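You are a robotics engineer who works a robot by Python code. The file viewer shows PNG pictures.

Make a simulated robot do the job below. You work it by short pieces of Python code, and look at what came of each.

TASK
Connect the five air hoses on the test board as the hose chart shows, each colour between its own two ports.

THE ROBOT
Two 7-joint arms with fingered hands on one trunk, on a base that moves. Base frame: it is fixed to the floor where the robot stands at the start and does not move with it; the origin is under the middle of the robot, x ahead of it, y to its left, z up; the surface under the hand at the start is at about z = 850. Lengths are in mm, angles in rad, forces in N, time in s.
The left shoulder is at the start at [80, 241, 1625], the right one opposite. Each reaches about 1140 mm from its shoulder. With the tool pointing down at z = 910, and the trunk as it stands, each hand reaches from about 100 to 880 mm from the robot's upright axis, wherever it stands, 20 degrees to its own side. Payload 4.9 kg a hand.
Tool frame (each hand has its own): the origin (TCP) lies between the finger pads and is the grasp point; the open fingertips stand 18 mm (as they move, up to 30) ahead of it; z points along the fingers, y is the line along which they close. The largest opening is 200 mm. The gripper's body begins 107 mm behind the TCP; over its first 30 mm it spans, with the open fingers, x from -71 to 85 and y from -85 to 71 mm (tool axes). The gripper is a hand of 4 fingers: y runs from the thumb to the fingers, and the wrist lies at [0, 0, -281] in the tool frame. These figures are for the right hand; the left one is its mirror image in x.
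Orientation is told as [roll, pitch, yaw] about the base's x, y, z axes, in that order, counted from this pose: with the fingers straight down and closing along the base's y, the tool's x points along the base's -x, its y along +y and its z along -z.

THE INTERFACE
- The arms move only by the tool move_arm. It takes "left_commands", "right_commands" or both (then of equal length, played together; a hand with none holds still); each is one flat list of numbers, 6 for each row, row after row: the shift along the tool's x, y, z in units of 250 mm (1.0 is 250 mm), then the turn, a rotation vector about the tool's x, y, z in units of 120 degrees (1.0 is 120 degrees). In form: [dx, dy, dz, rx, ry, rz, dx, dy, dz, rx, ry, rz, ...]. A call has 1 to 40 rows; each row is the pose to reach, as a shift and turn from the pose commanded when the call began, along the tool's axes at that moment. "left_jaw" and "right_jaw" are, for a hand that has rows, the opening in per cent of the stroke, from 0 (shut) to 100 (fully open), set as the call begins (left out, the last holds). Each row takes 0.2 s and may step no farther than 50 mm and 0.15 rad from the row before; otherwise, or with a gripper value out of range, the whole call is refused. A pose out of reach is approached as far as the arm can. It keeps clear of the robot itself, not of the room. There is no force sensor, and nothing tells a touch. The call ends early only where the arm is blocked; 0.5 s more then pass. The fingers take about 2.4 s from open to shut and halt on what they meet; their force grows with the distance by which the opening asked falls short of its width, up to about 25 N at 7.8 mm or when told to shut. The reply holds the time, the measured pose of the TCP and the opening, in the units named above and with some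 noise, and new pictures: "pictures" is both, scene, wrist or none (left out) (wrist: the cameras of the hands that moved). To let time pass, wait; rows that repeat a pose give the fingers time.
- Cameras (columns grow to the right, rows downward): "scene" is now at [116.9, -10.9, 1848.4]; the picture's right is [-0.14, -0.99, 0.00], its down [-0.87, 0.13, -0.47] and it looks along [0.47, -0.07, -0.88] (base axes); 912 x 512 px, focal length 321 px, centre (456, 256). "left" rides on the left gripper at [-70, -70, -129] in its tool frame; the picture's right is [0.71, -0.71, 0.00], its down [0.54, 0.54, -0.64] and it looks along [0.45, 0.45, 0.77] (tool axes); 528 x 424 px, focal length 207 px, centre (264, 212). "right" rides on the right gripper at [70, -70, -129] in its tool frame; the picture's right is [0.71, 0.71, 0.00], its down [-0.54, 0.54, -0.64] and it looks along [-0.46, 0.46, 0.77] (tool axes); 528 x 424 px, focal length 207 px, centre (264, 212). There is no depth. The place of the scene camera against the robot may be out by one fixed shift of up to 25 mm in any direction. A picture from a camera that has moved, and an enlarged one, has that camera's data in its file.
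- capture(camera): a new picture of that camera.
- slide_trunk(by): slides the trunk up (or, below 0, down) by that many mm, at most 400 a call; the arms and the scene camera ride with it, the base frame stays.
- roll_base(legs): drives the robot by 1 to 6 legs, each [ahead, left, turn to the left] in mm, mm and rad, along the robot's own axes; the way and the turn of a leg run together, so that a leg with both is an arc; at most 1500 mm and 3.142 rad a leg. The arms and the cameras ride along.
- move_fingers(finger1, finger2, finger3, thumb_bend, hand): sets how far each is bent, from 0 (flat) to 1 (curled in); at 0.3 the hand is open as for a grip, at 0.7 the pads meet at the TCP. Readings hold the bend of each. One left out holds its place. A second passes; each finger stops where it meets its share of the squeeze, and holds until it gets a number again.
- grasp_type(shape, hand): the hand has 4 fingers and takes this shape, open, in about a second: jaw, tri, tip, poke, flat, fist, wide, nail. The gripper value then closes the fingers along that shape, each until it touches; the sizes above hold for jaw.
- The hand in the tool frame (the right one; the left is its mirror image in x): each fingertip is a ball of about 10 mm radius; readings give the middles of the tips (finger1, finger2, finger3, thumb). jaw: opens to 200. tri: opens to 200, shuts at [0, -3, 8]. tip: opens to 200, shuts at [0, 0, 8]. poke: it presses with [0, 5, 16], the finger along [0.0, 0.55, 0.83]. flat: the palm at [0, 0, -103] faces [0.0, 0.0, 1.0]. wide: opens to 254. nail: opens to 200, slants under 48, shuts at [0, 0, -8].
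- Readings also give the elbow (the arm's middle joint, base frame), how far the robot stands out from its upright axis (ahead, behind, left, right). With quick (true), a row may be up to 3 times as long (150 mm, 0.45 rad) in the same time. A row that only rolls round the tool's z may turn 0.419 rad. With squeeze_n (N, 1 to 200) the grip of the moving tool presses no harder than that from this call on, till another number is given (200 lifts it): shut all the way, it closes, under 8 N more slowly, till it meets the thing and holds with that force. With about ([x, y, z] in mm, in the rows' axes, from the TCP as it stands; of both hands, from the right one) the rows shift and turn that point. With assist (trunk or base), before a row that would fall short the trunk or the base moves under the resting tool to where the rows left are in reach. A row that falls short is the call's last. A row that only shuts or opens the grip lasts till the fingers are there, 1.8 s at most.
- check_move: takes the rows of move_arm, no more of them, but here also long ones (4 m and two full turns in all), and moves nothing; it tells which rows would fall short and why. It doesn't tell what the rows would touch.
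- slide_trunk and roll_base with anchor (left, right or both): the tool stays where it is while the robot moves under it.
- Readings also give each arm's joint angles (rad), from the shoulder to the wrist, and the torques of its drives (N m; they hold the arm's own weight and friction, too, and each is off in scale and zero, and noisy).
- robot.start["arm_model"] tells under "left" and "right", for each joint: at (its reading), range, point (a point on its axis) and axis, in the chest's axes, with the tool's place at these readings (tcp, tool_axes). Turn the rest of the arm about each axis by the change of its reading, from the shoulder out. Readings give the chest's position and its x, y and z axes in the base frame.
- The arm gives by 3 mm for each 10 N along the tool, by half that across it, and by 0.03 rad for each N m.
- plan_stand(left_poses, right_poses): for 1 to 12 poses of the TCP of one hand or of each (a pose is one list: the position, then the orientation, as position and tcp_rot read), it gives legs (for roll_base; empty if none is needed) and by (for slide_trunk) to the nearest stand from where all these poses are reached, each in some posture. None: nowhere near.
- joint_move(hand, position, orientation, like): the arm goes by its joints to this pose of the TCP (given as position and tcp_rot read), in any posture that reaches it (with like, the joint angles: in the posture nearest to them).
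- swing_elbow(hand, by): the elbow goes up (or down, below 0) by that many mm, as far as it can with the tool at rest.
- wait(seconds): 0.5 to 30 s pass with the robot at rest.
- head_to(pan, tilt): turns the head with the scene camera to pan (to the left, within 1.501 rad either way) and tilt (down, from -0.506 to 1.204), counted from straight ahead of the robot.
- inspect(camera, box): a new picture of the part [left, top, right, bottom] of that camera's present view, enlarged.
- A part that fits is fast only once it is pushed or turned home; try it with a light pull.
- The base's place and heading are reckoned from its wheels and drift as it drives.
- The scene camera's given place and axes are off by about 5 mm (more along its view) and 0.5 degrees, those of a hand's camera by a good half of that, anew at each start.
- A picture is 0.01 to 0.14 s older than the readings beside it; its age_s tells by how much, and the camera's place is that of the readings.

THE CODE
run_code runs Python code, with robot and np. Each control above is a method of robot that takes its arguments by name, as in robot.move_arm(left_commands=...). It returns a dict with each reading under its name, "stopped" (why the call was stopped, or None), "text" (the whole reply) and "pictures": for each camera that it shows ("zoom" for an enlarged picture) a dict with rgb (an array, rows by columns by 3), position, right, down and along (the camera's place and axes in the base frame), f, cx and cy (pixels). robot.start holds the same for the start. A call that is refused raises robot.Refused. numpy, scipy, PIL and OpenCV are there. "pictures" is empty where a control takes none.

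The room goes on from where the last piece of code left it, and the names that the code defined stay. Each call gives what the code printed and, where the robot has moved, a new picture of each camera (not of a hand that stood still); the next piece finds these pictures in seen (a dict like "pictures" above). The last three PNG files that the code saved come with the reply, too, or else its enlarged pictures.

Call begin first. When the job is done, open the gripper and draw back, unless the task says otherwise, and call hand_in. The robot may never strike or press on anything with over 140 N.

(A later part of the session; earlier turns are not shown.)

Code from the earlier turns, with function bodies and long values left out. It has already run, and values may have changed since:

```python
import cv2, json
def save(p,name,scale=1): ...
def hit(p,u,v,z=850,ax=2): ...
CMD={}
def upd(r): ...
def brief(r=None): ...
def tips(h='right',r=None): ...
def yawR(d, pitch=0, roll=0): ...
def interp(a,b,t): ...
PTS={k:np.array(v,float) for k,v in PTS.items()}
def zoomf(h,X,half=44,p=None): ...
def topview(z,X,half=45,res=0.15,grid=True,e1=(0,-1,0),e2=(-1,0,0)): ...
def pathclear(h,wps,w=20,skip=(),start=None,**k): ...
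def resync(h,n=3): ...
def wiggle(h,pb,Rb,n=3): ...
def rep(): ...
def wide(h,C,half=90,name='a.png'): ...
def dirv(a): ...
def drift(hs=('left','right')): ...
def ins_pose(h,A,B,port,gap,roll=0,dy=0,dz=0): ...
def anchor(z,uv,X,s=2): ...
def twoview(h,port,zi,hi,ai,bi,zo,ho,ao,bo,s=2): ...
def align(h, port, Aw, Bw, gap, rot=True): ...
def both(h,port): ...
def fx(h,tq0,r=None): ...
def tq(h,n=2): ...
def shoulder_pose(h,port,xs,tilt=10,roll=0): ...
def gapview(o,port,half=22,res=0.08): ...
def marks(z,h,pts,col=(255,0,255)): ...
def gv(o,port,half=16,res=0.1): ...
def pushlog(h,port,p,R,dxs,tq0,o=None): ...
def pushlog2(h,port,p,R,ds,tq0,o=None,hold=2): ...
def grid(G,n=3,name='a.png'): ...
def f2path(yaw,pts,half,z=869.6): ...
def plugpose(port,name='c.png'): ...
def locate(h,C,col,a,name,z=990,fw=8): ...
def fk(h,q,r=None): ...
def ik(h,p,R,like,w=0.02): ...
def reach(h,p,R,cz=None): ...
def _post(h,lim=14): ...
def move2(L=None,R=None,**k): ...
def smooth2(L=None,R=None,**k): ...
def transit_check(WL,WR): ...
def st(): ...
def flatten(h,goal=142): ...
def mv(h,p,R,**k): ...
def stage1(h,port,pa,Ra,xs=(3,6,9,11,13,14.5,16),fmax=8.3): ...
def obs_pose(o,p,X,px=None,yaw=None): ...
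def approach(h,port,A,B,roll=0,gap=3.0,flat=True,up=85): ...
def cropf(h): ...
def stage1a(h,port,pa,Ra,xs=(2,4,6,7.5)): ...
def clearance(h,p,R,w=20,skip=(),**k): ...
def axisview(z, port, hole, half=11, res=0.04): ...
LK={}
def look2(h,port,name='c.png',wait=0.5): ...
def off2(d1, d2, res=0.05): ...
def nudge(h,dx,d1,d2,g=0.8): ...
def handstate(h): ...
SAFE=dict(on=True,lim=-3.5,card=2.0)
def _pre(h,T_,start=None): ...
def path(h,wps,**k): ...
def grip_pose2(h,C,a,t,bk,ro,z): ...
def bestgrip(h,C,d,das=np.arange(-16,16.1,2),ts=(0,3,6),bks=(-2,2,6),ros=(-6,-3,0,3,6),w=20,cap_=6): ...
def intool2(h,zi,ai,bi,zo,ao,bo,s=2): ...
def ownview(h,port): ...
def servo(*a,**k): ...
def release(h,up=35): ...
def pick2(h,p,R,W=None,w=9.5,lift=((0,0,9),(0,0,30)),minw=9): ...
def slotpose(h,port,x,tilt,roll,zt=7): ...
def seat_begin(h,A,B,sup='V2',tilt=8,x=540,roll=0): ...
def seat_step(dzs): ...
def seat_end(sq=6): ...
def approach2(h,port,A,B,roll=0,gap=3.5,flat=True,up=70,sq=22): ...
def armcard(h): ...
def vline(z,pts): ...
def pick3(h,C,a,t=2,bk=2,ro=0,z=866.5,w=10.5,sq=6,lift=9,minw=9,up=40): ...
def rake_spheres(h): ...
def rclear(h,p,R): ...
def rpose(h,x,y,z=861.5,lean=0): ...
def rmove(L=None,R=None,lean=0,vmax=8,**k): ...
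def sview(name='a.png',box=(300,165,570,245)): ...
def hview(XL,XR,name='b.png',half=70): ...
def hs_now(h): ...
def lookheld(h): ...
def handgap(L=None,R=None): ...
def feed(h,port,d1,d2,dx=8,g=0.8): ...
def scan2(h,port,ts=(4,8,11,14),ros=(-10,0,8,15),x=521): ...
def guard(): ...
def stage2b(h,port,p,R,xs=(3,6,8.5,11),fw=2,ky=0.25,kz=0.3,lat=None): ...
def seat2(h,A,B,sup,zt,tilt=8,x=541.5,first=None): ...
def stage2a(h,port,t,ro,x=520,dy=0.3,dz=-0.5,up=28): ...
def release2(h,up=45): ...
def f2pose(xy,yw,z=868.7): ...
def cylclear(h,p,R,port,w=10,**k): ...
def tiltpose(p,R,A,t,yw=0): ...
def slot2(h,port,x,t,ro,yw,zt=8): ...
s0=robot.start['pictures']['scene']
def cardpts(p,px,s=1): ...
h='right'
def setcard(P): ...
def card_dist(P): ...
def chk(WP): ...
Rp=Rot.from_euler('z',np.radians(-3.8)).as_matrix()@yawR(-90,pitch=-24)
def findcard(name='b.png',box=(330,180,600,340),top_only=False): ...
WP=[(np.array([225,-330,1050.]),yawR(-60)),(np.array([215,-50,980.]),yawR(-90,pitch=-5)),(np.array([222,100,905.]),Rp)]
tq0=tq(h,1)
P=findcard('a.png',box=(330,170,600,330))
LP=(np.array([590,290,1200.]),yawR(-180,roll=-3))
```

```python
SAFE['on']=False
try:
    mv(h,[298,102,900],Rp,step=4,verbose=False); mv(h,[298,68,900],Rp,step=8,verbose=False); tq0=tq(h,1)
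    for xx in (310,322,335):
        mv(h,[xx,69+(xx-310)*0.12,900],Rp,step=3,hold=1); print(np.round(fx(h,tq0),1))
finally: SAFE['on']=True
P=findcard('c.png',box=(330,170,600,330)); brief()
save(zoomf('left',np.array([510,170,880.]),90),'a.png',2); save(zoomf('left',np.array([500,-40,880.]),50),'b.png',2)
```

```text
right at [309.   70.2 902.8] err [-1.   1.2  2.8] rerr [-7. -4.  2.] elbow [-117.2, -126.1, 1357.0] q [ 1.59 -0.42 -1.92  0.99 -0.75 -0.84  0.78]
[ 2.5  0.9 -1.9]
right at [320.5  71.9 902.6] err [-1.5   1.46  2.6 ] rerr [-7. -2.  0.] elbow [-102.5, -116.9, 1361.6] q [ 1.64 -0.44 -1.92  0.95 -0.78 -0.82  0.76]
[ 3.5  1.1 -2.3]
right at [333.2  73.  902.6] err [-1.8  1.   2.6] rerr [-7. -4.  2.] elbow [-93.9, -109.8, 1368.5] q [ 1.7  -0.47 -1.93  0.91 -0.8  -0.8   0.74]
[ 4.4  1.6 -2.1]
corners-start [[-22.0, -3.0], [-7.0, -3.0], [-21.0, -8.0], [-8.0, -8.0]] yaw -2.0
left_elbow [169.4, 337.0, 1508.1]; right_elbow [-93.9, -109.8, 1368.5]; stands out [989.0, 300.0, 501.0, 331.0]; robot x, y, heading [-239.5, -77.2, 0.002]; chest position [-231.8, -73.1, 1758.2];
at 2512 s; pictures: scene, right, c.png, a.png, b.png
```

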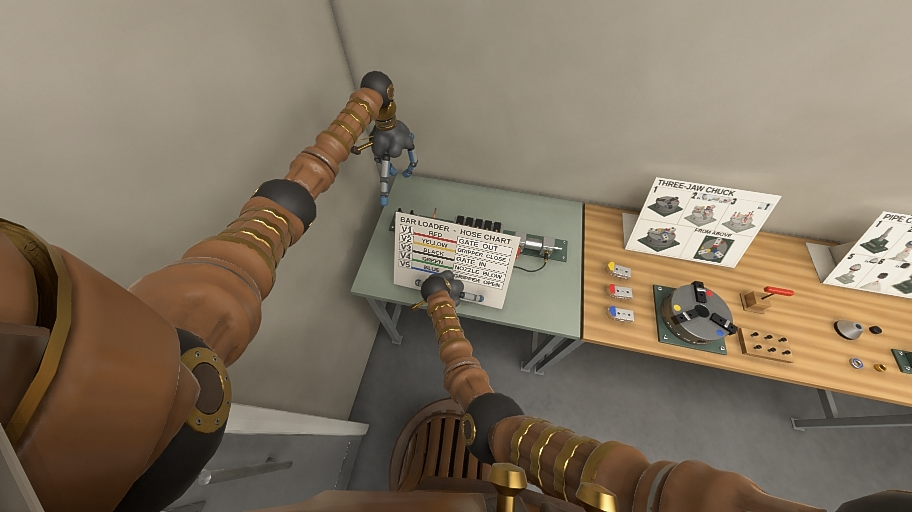

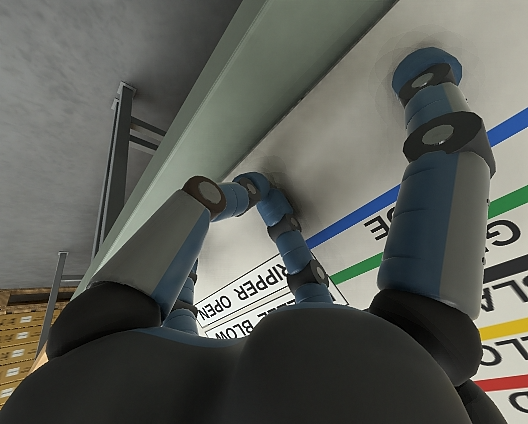

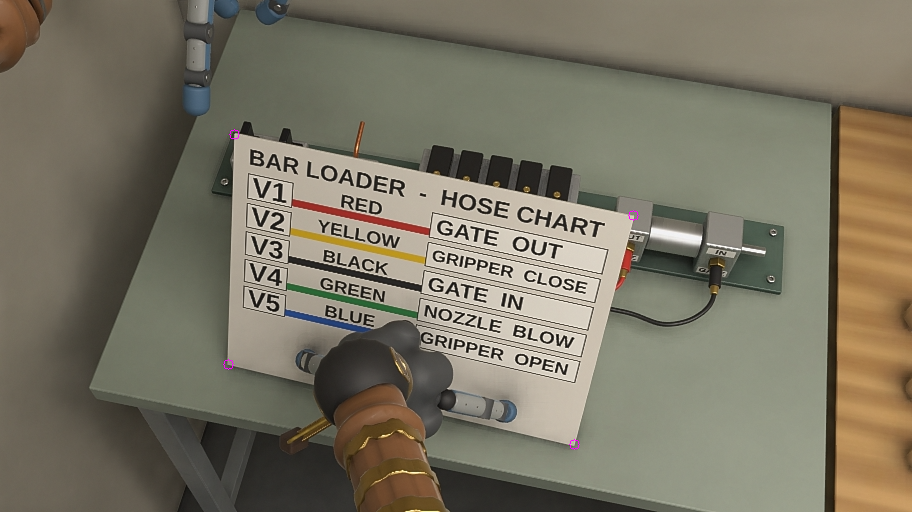

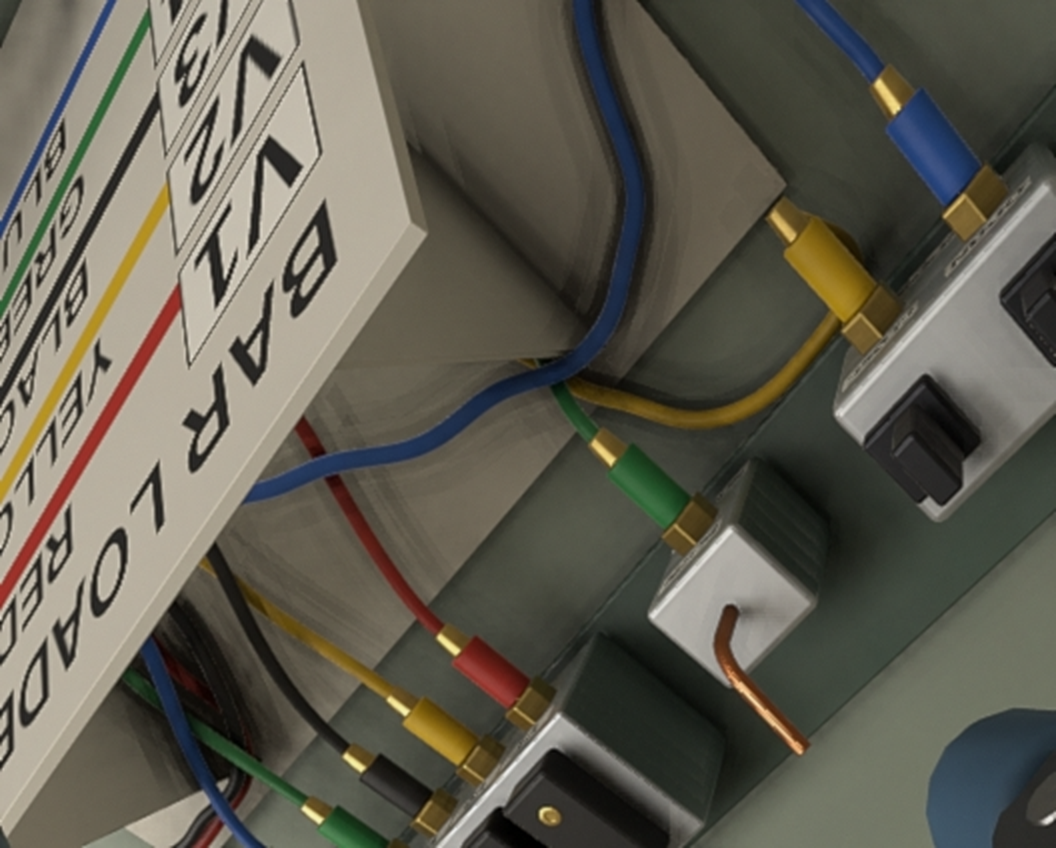

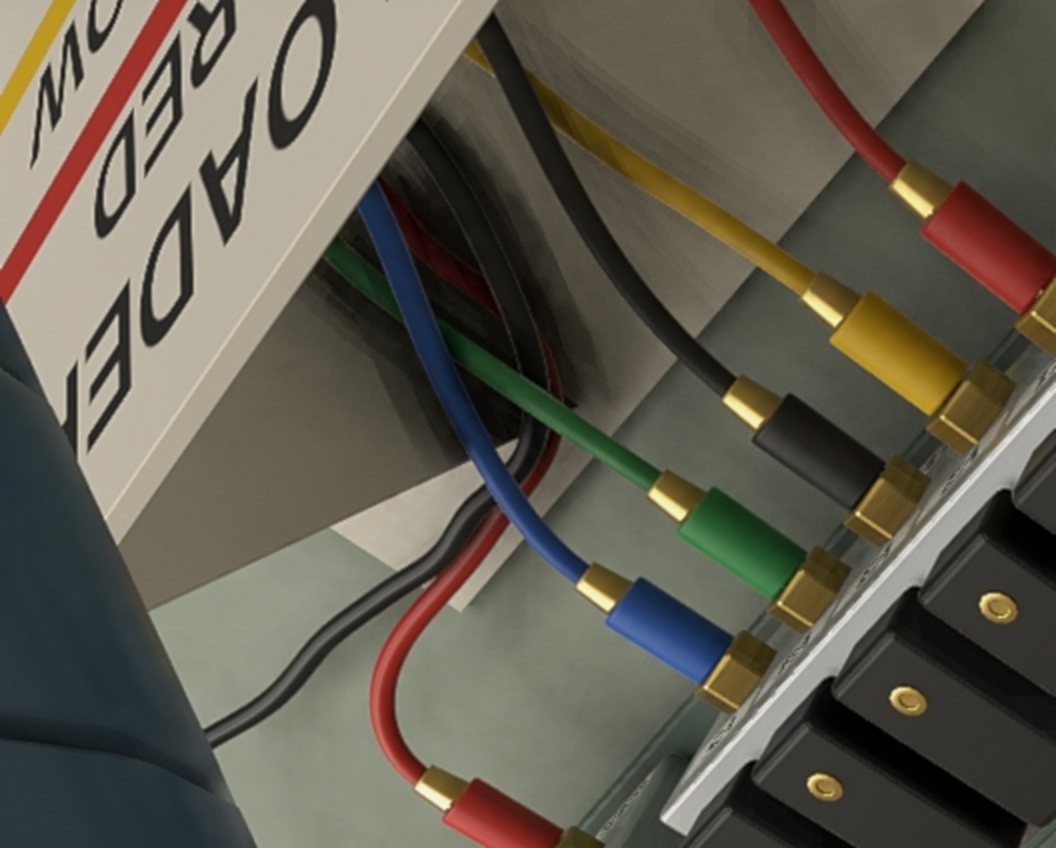

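```python
setcard(P)
SAFE['on']=False
try: mv(h,[300,70,905],Rp,step=6,verbose=False)
finally: SAFE['on']=True
WP=[(np.array([235,60,930.]),Rp),(np.array([235,-100,1000.]),yawR(-80,pitch=-5)),(np.array([260,-330,1080.]),yawR(-40)),(np.array([520,-330,1150.]),yawR(0))]
print(chk(WP),pathclear(h,WP,0,f1=(115,6),f3=(115,6)),[round(reach(h,*w)) for w in WP])
smooth2(R=WP[0],vmax=14); smooth2(R=WP[1],vmax=20,right_jaw=10,squeeze_n=200); smooth2(R=WP[2],vmax=20); smooth2(R=WP[3],vmax=20); brief()
P=findcard('c.png',box=(330,170,600,330))
```

```text
{'xb': 255, 'y0': -212, 'y1': 214, 'struts': [-121, 131], 'o': array([ 515.01, -140.45]), 'yaw': -1.6405820105386009}
every row is in reach [(24.8, 'card', 'f2'), (33.1, 'table', 'th'), (190.3, 'plugV2', 'f2'), (190.4, 'plugV1', 'f2')] [744, 642, 578, 754]
left_elbow [169.2, 337.0, 1508.6]; right_elbow [168.9, -535.8, 1547.9]; stands out [989.0, 300.0, 500.0, 551.0]; robot x, y, heading [-239.5, -77.2, 0.002]; chest position [-229.1, -78.0, 1758.8]; 
corners-start [[-27.0, -5.0], [-18.0, -5.0], [-24.0, -6.0], [-19.0, -7.0]] yaw -2.9
at 2528 s; pictures: scene, right, c.png
```

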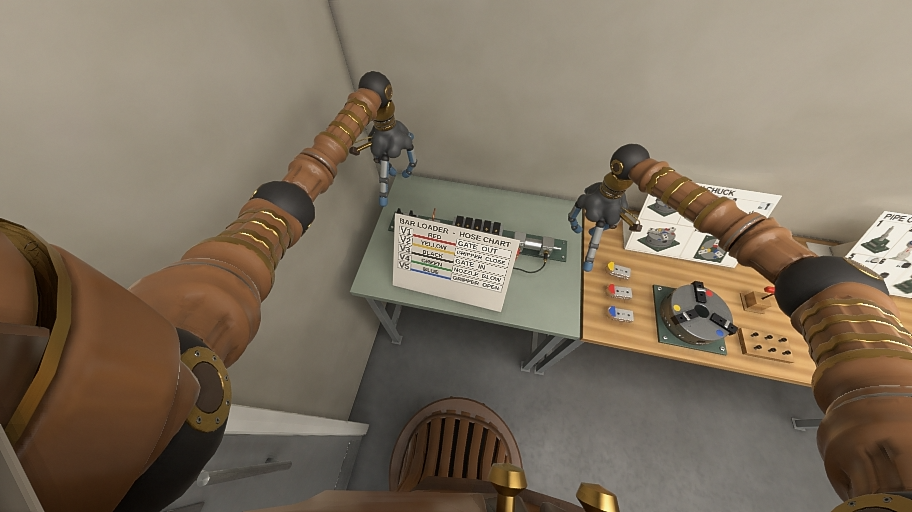

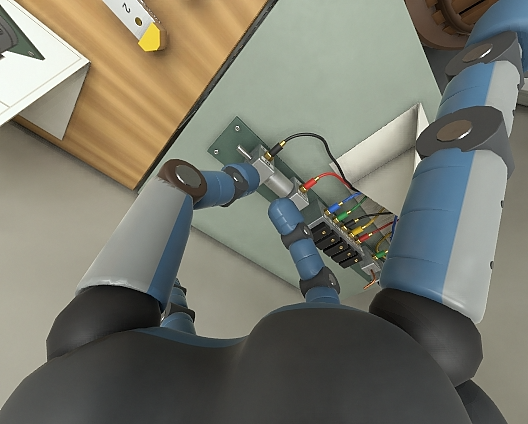

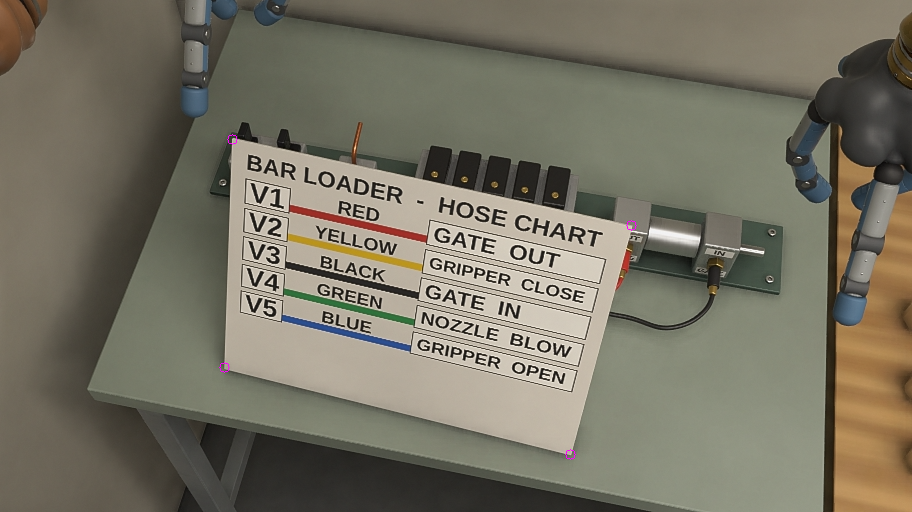

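```python
z1=LK['zc']; P1=P.copy()
upd(robot.wait(seconds=25))
P=findcard('c.png',box=(330,170,600,330)); print(np.round(P-P1,1)[:,:2].tolist())
z2=LK['zc']
print('table FL now',hit(z2,89,390,850),'start',hit(s0,591/2,788/2,850))
print('plate FR now',hit(z2,780,291,858),'start',hit(s0,1081/2,532/2,858))
save(zoomf('right',np.array([510,-60,880.]),60),'a.png',2)
```

```text
corners-start [[-27.0, -5.0], [-18.0, -5.0], [-25.0, -7.0], [-19.0, -7.0]] yaw -2.9
[[0.2, 0.1], [0.2, 0.1], [-1.1, -0.3], [0.2, 0.1]]
table FL now [271.58 432.98 850.  ] start [271.37 430.4  850.  ]
plate FR now [ 570.63 -365.85  858.  ] start [ 565.04 -371.42  858.  ]
at 2553 s; pictures: scene, c.png, a.png
```

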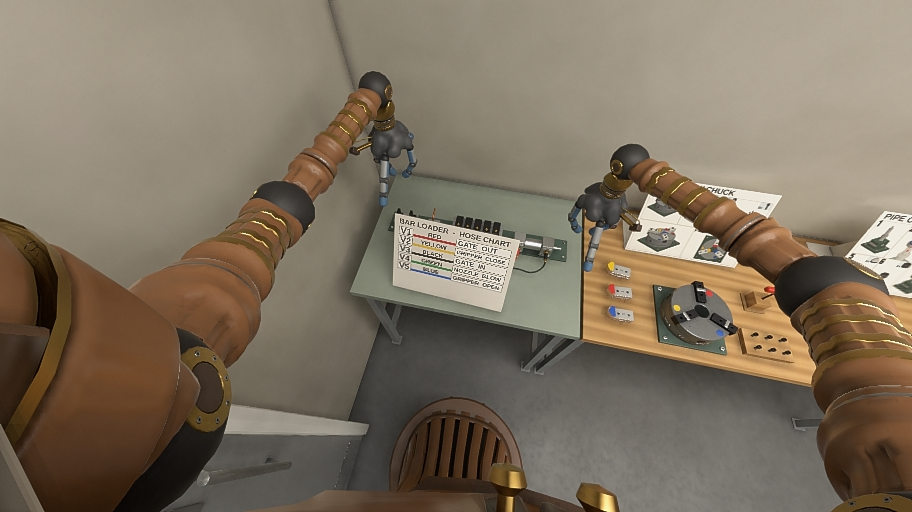

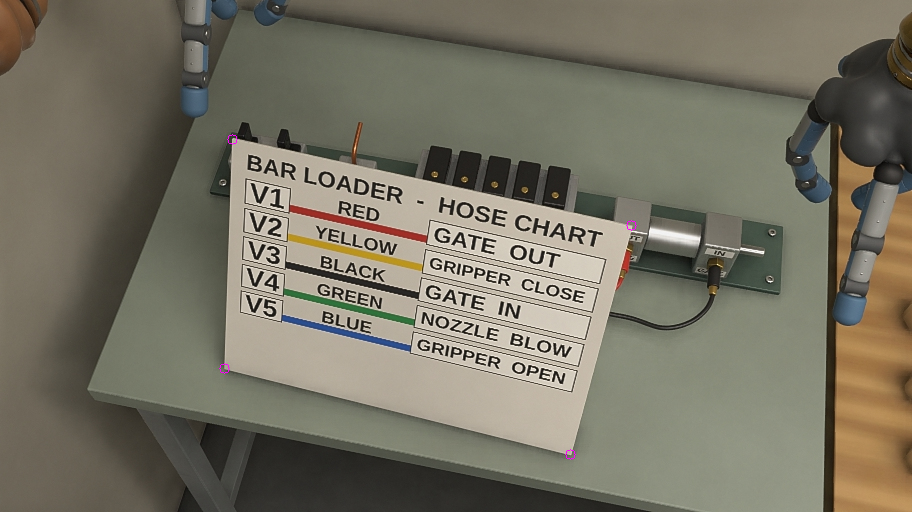

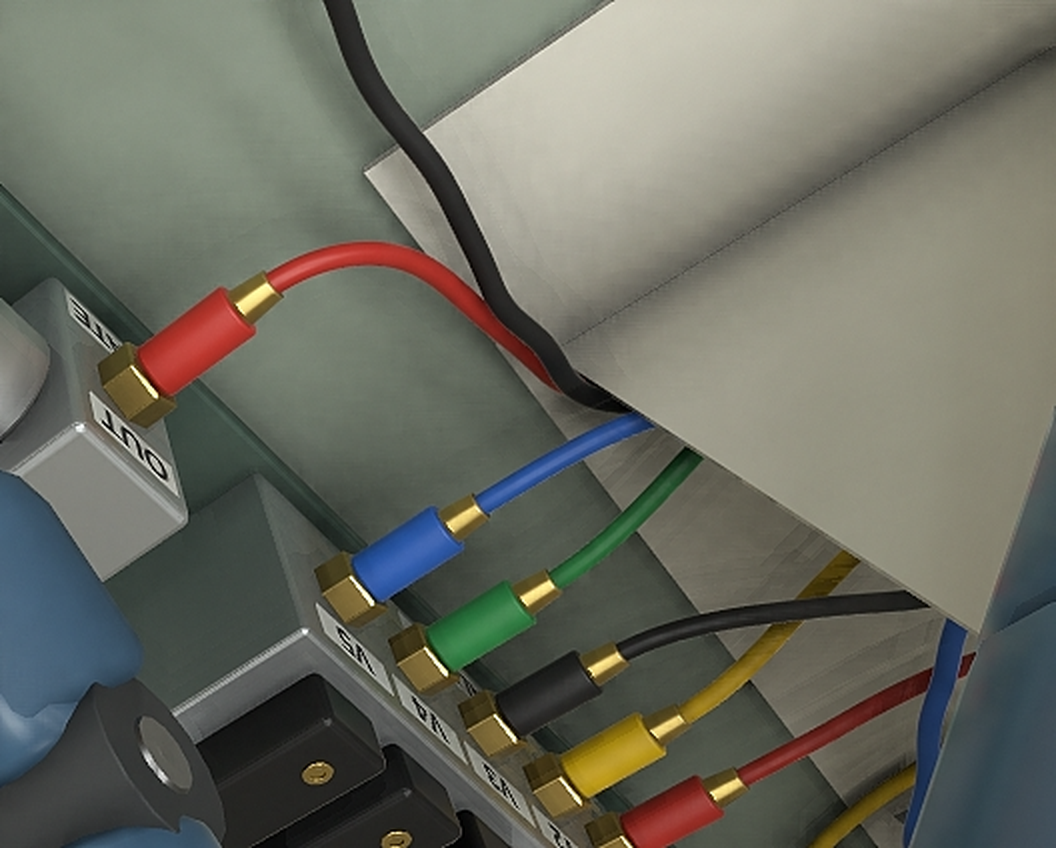

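```python
RP=(np.array([610,-290,1130.]),yawR(0)); print(reach(h,*RP),pathclear(h,[RP],20))
smooth2(R=RP,vmax=16); upd(robot.wait(seconds=0.5))
G=[]
for prt,cam in (('OPEN','left'),('CLOSE','left'),('BLOW','left'),('V1','left'),('V2','left'),('V3','right'),('V4','right'),('V5','right'),('OUT','right'),('IN','right')):
    X=PTS[prt]+[-12,4,0]; z=zoomf(cam,X,44); im=topview(z,X,32,0.2,grid=False); cv2.putText(im,prt,(6,310),cv2.FONT_HERSHEY_SIMPLEX,0.8,(255,255,255),2); G.append(im)
grid(G,5,'a.png')
```

```text
841.1840369940435 [(127.5, 'backwall', 'f3'), (138.2, 'card', 'f2'), (184.5, 'cylI', 'f2'), (195.9, 'barrel', 'f2')]
at 2557 s; pictures: scene, right, a.png
```

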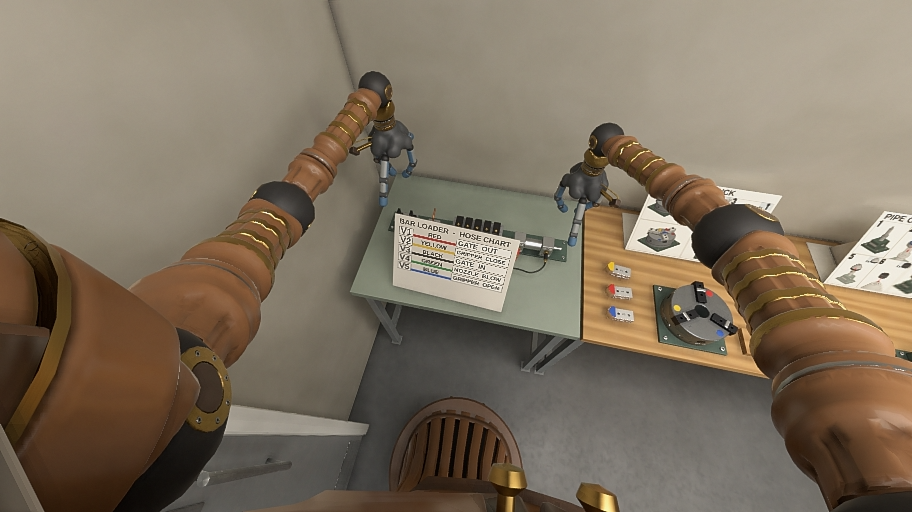

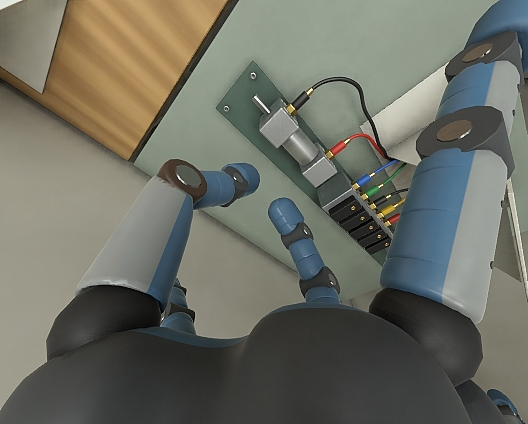

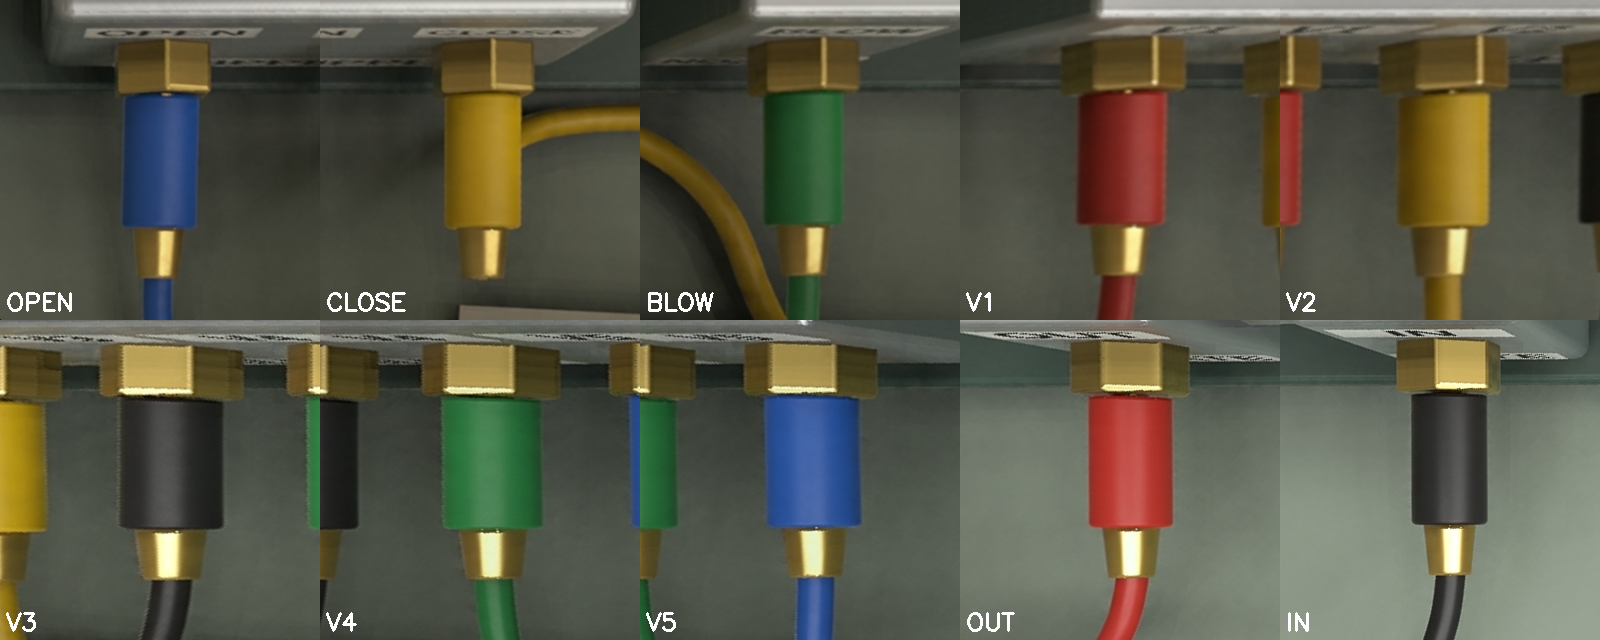

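```python
LP=(np.array([450,265,1260.]),yawR(-180,roll=0)); RP=(np.array([380,-340,1220.]),yawR(0))
print(pathclear('left',[LP],20),pathclear('right',[RP],20))
smooth2(L=interp(CMD['left'],LP,0.5),R=interp(CMD['right'],RP,0.5),vmax=16); brief()
smooth2(L=LP,R=RP,vmax=16); brief()
for hh in ('left','right'): upd(robot.grasp_type(shape='jaw',hand=hh))
upd(robot.wait(seconds=3)); tips('left'); tips('right'); brief()
P=findcard('c.png',box=(330,170,600,330))
G=[zoomf('left',np.array([550,260,890.]),70)['rgb'],zoomf('right',np.array([550,-120,890.]),110)['rgb']]; grid([np.asarray(g) for g in G],2,'a.png')
```

```text
[(89.6, 'card', 'f1'), (146.0, 'leftwall', 'cam'), (147.5, 'backwall', 'f3'), (209.5, 'jaws', 'th')] [(127.5, 'backwall', 'f3'), (131.9, 'card', 'f2'), (184.5, 'cylI', 'f2'), (195.9, 'barrel', 'f2')]
left_elbow [107.2, 365.3, 1459.9]; right_elbow [161.6, -555.8, 1551.5]; stands out [919.0, 300.0, 530.0, 568.0]; robot x, y, heading [-239.5, -77.2, 0.002]; chest position [-229.5, -78.3, 1757.5]; 
left_elbow [60.1, 373.2, 1429.7]; right_elbow [88.2, -634.8, 1556.8]; stands out [850.0, 300.0, 536.0, 647.0]; robot x, y, heading [-239.5, -77.2, 0.002]; chest position [-230.6, -78.0, 1760.0]; 
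jaw 199.9 [0.3, 0.3, 0.3, 0.3] [[-108.7, 0.1, 7.9], [0.3, 109.6, 7.8], [110.0, -0.7, 8.4], [0.7, -110.6, 7.6]]
jaw 199.4 [0.3, 0.3, 0.3, 0.29] [[108.5, 0.0, 8.0], [0.5, 108.6, 8.0], [-110.1, 0.0, 7.9], [0.0, -109.0, 8.0]]
left_elbow [57.3, 375.6, 1430.0]; right_elbow [88.2, -634.8, 1556.8]; stands out [811.0, 300.0, 536.0, 647.0]; robot x, y, heading [-239.5, -77.2, 0.002]; chest position [-230.4, -78.1, 1759.9]; 
corners-start [[-26.0, -6.0], [-19.0, -5.0], [-25.0, -8.0], [-18.0, -7.0]] yaw -3.1
at 2568 s; pictures: scene, right, left, c.png, a.png
```

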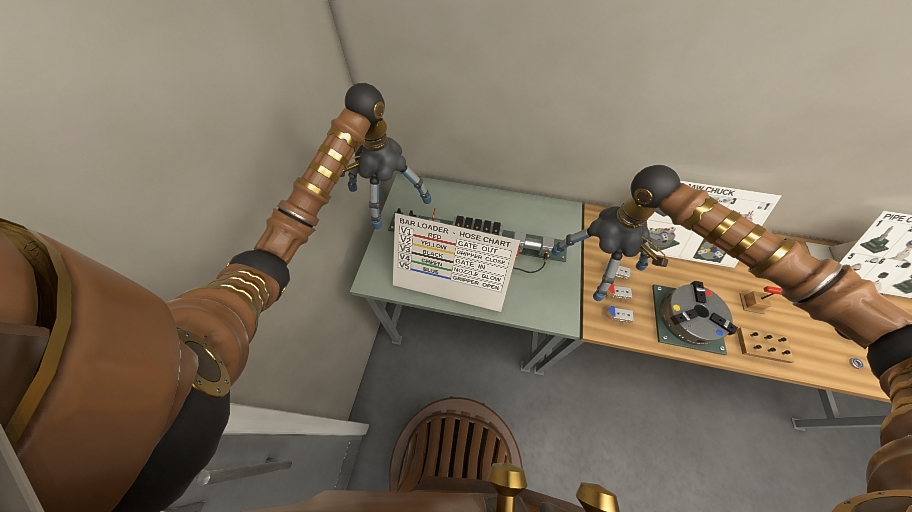

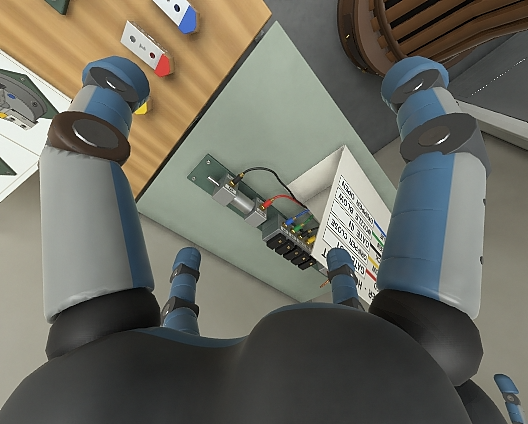

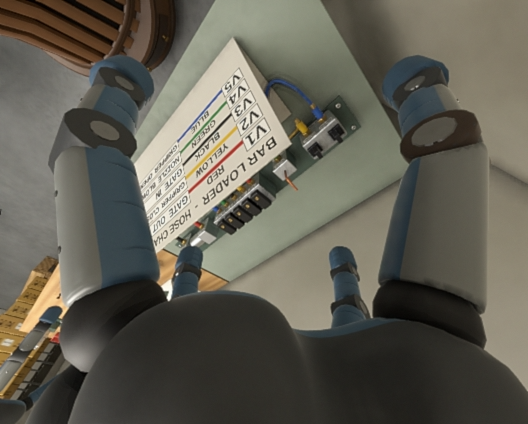

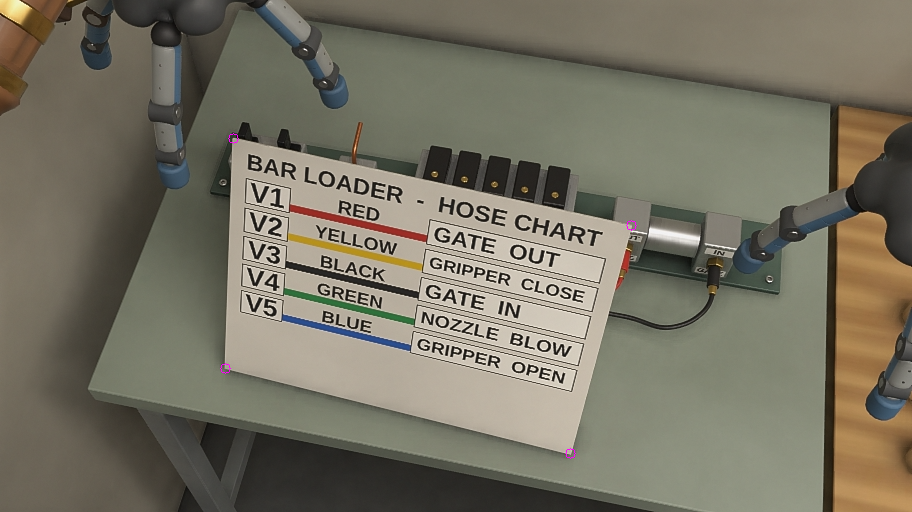

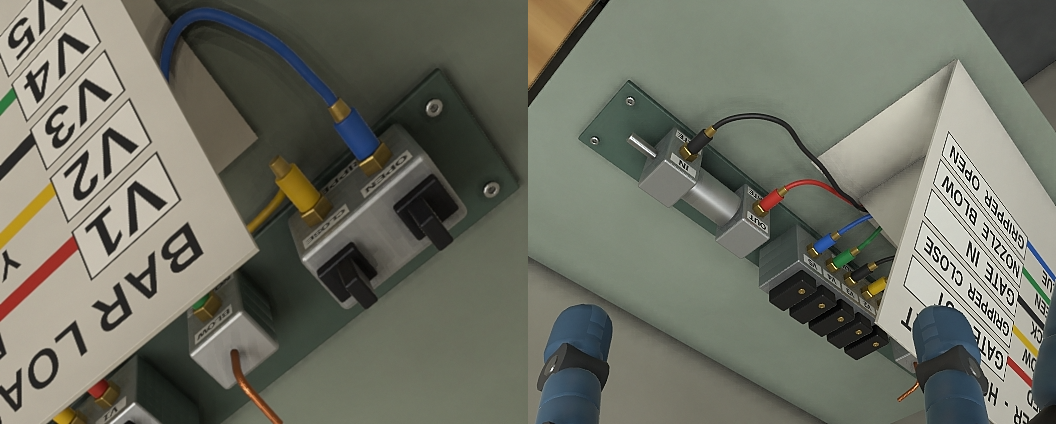

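Request:
hand_in()

```text
Handed in.
```

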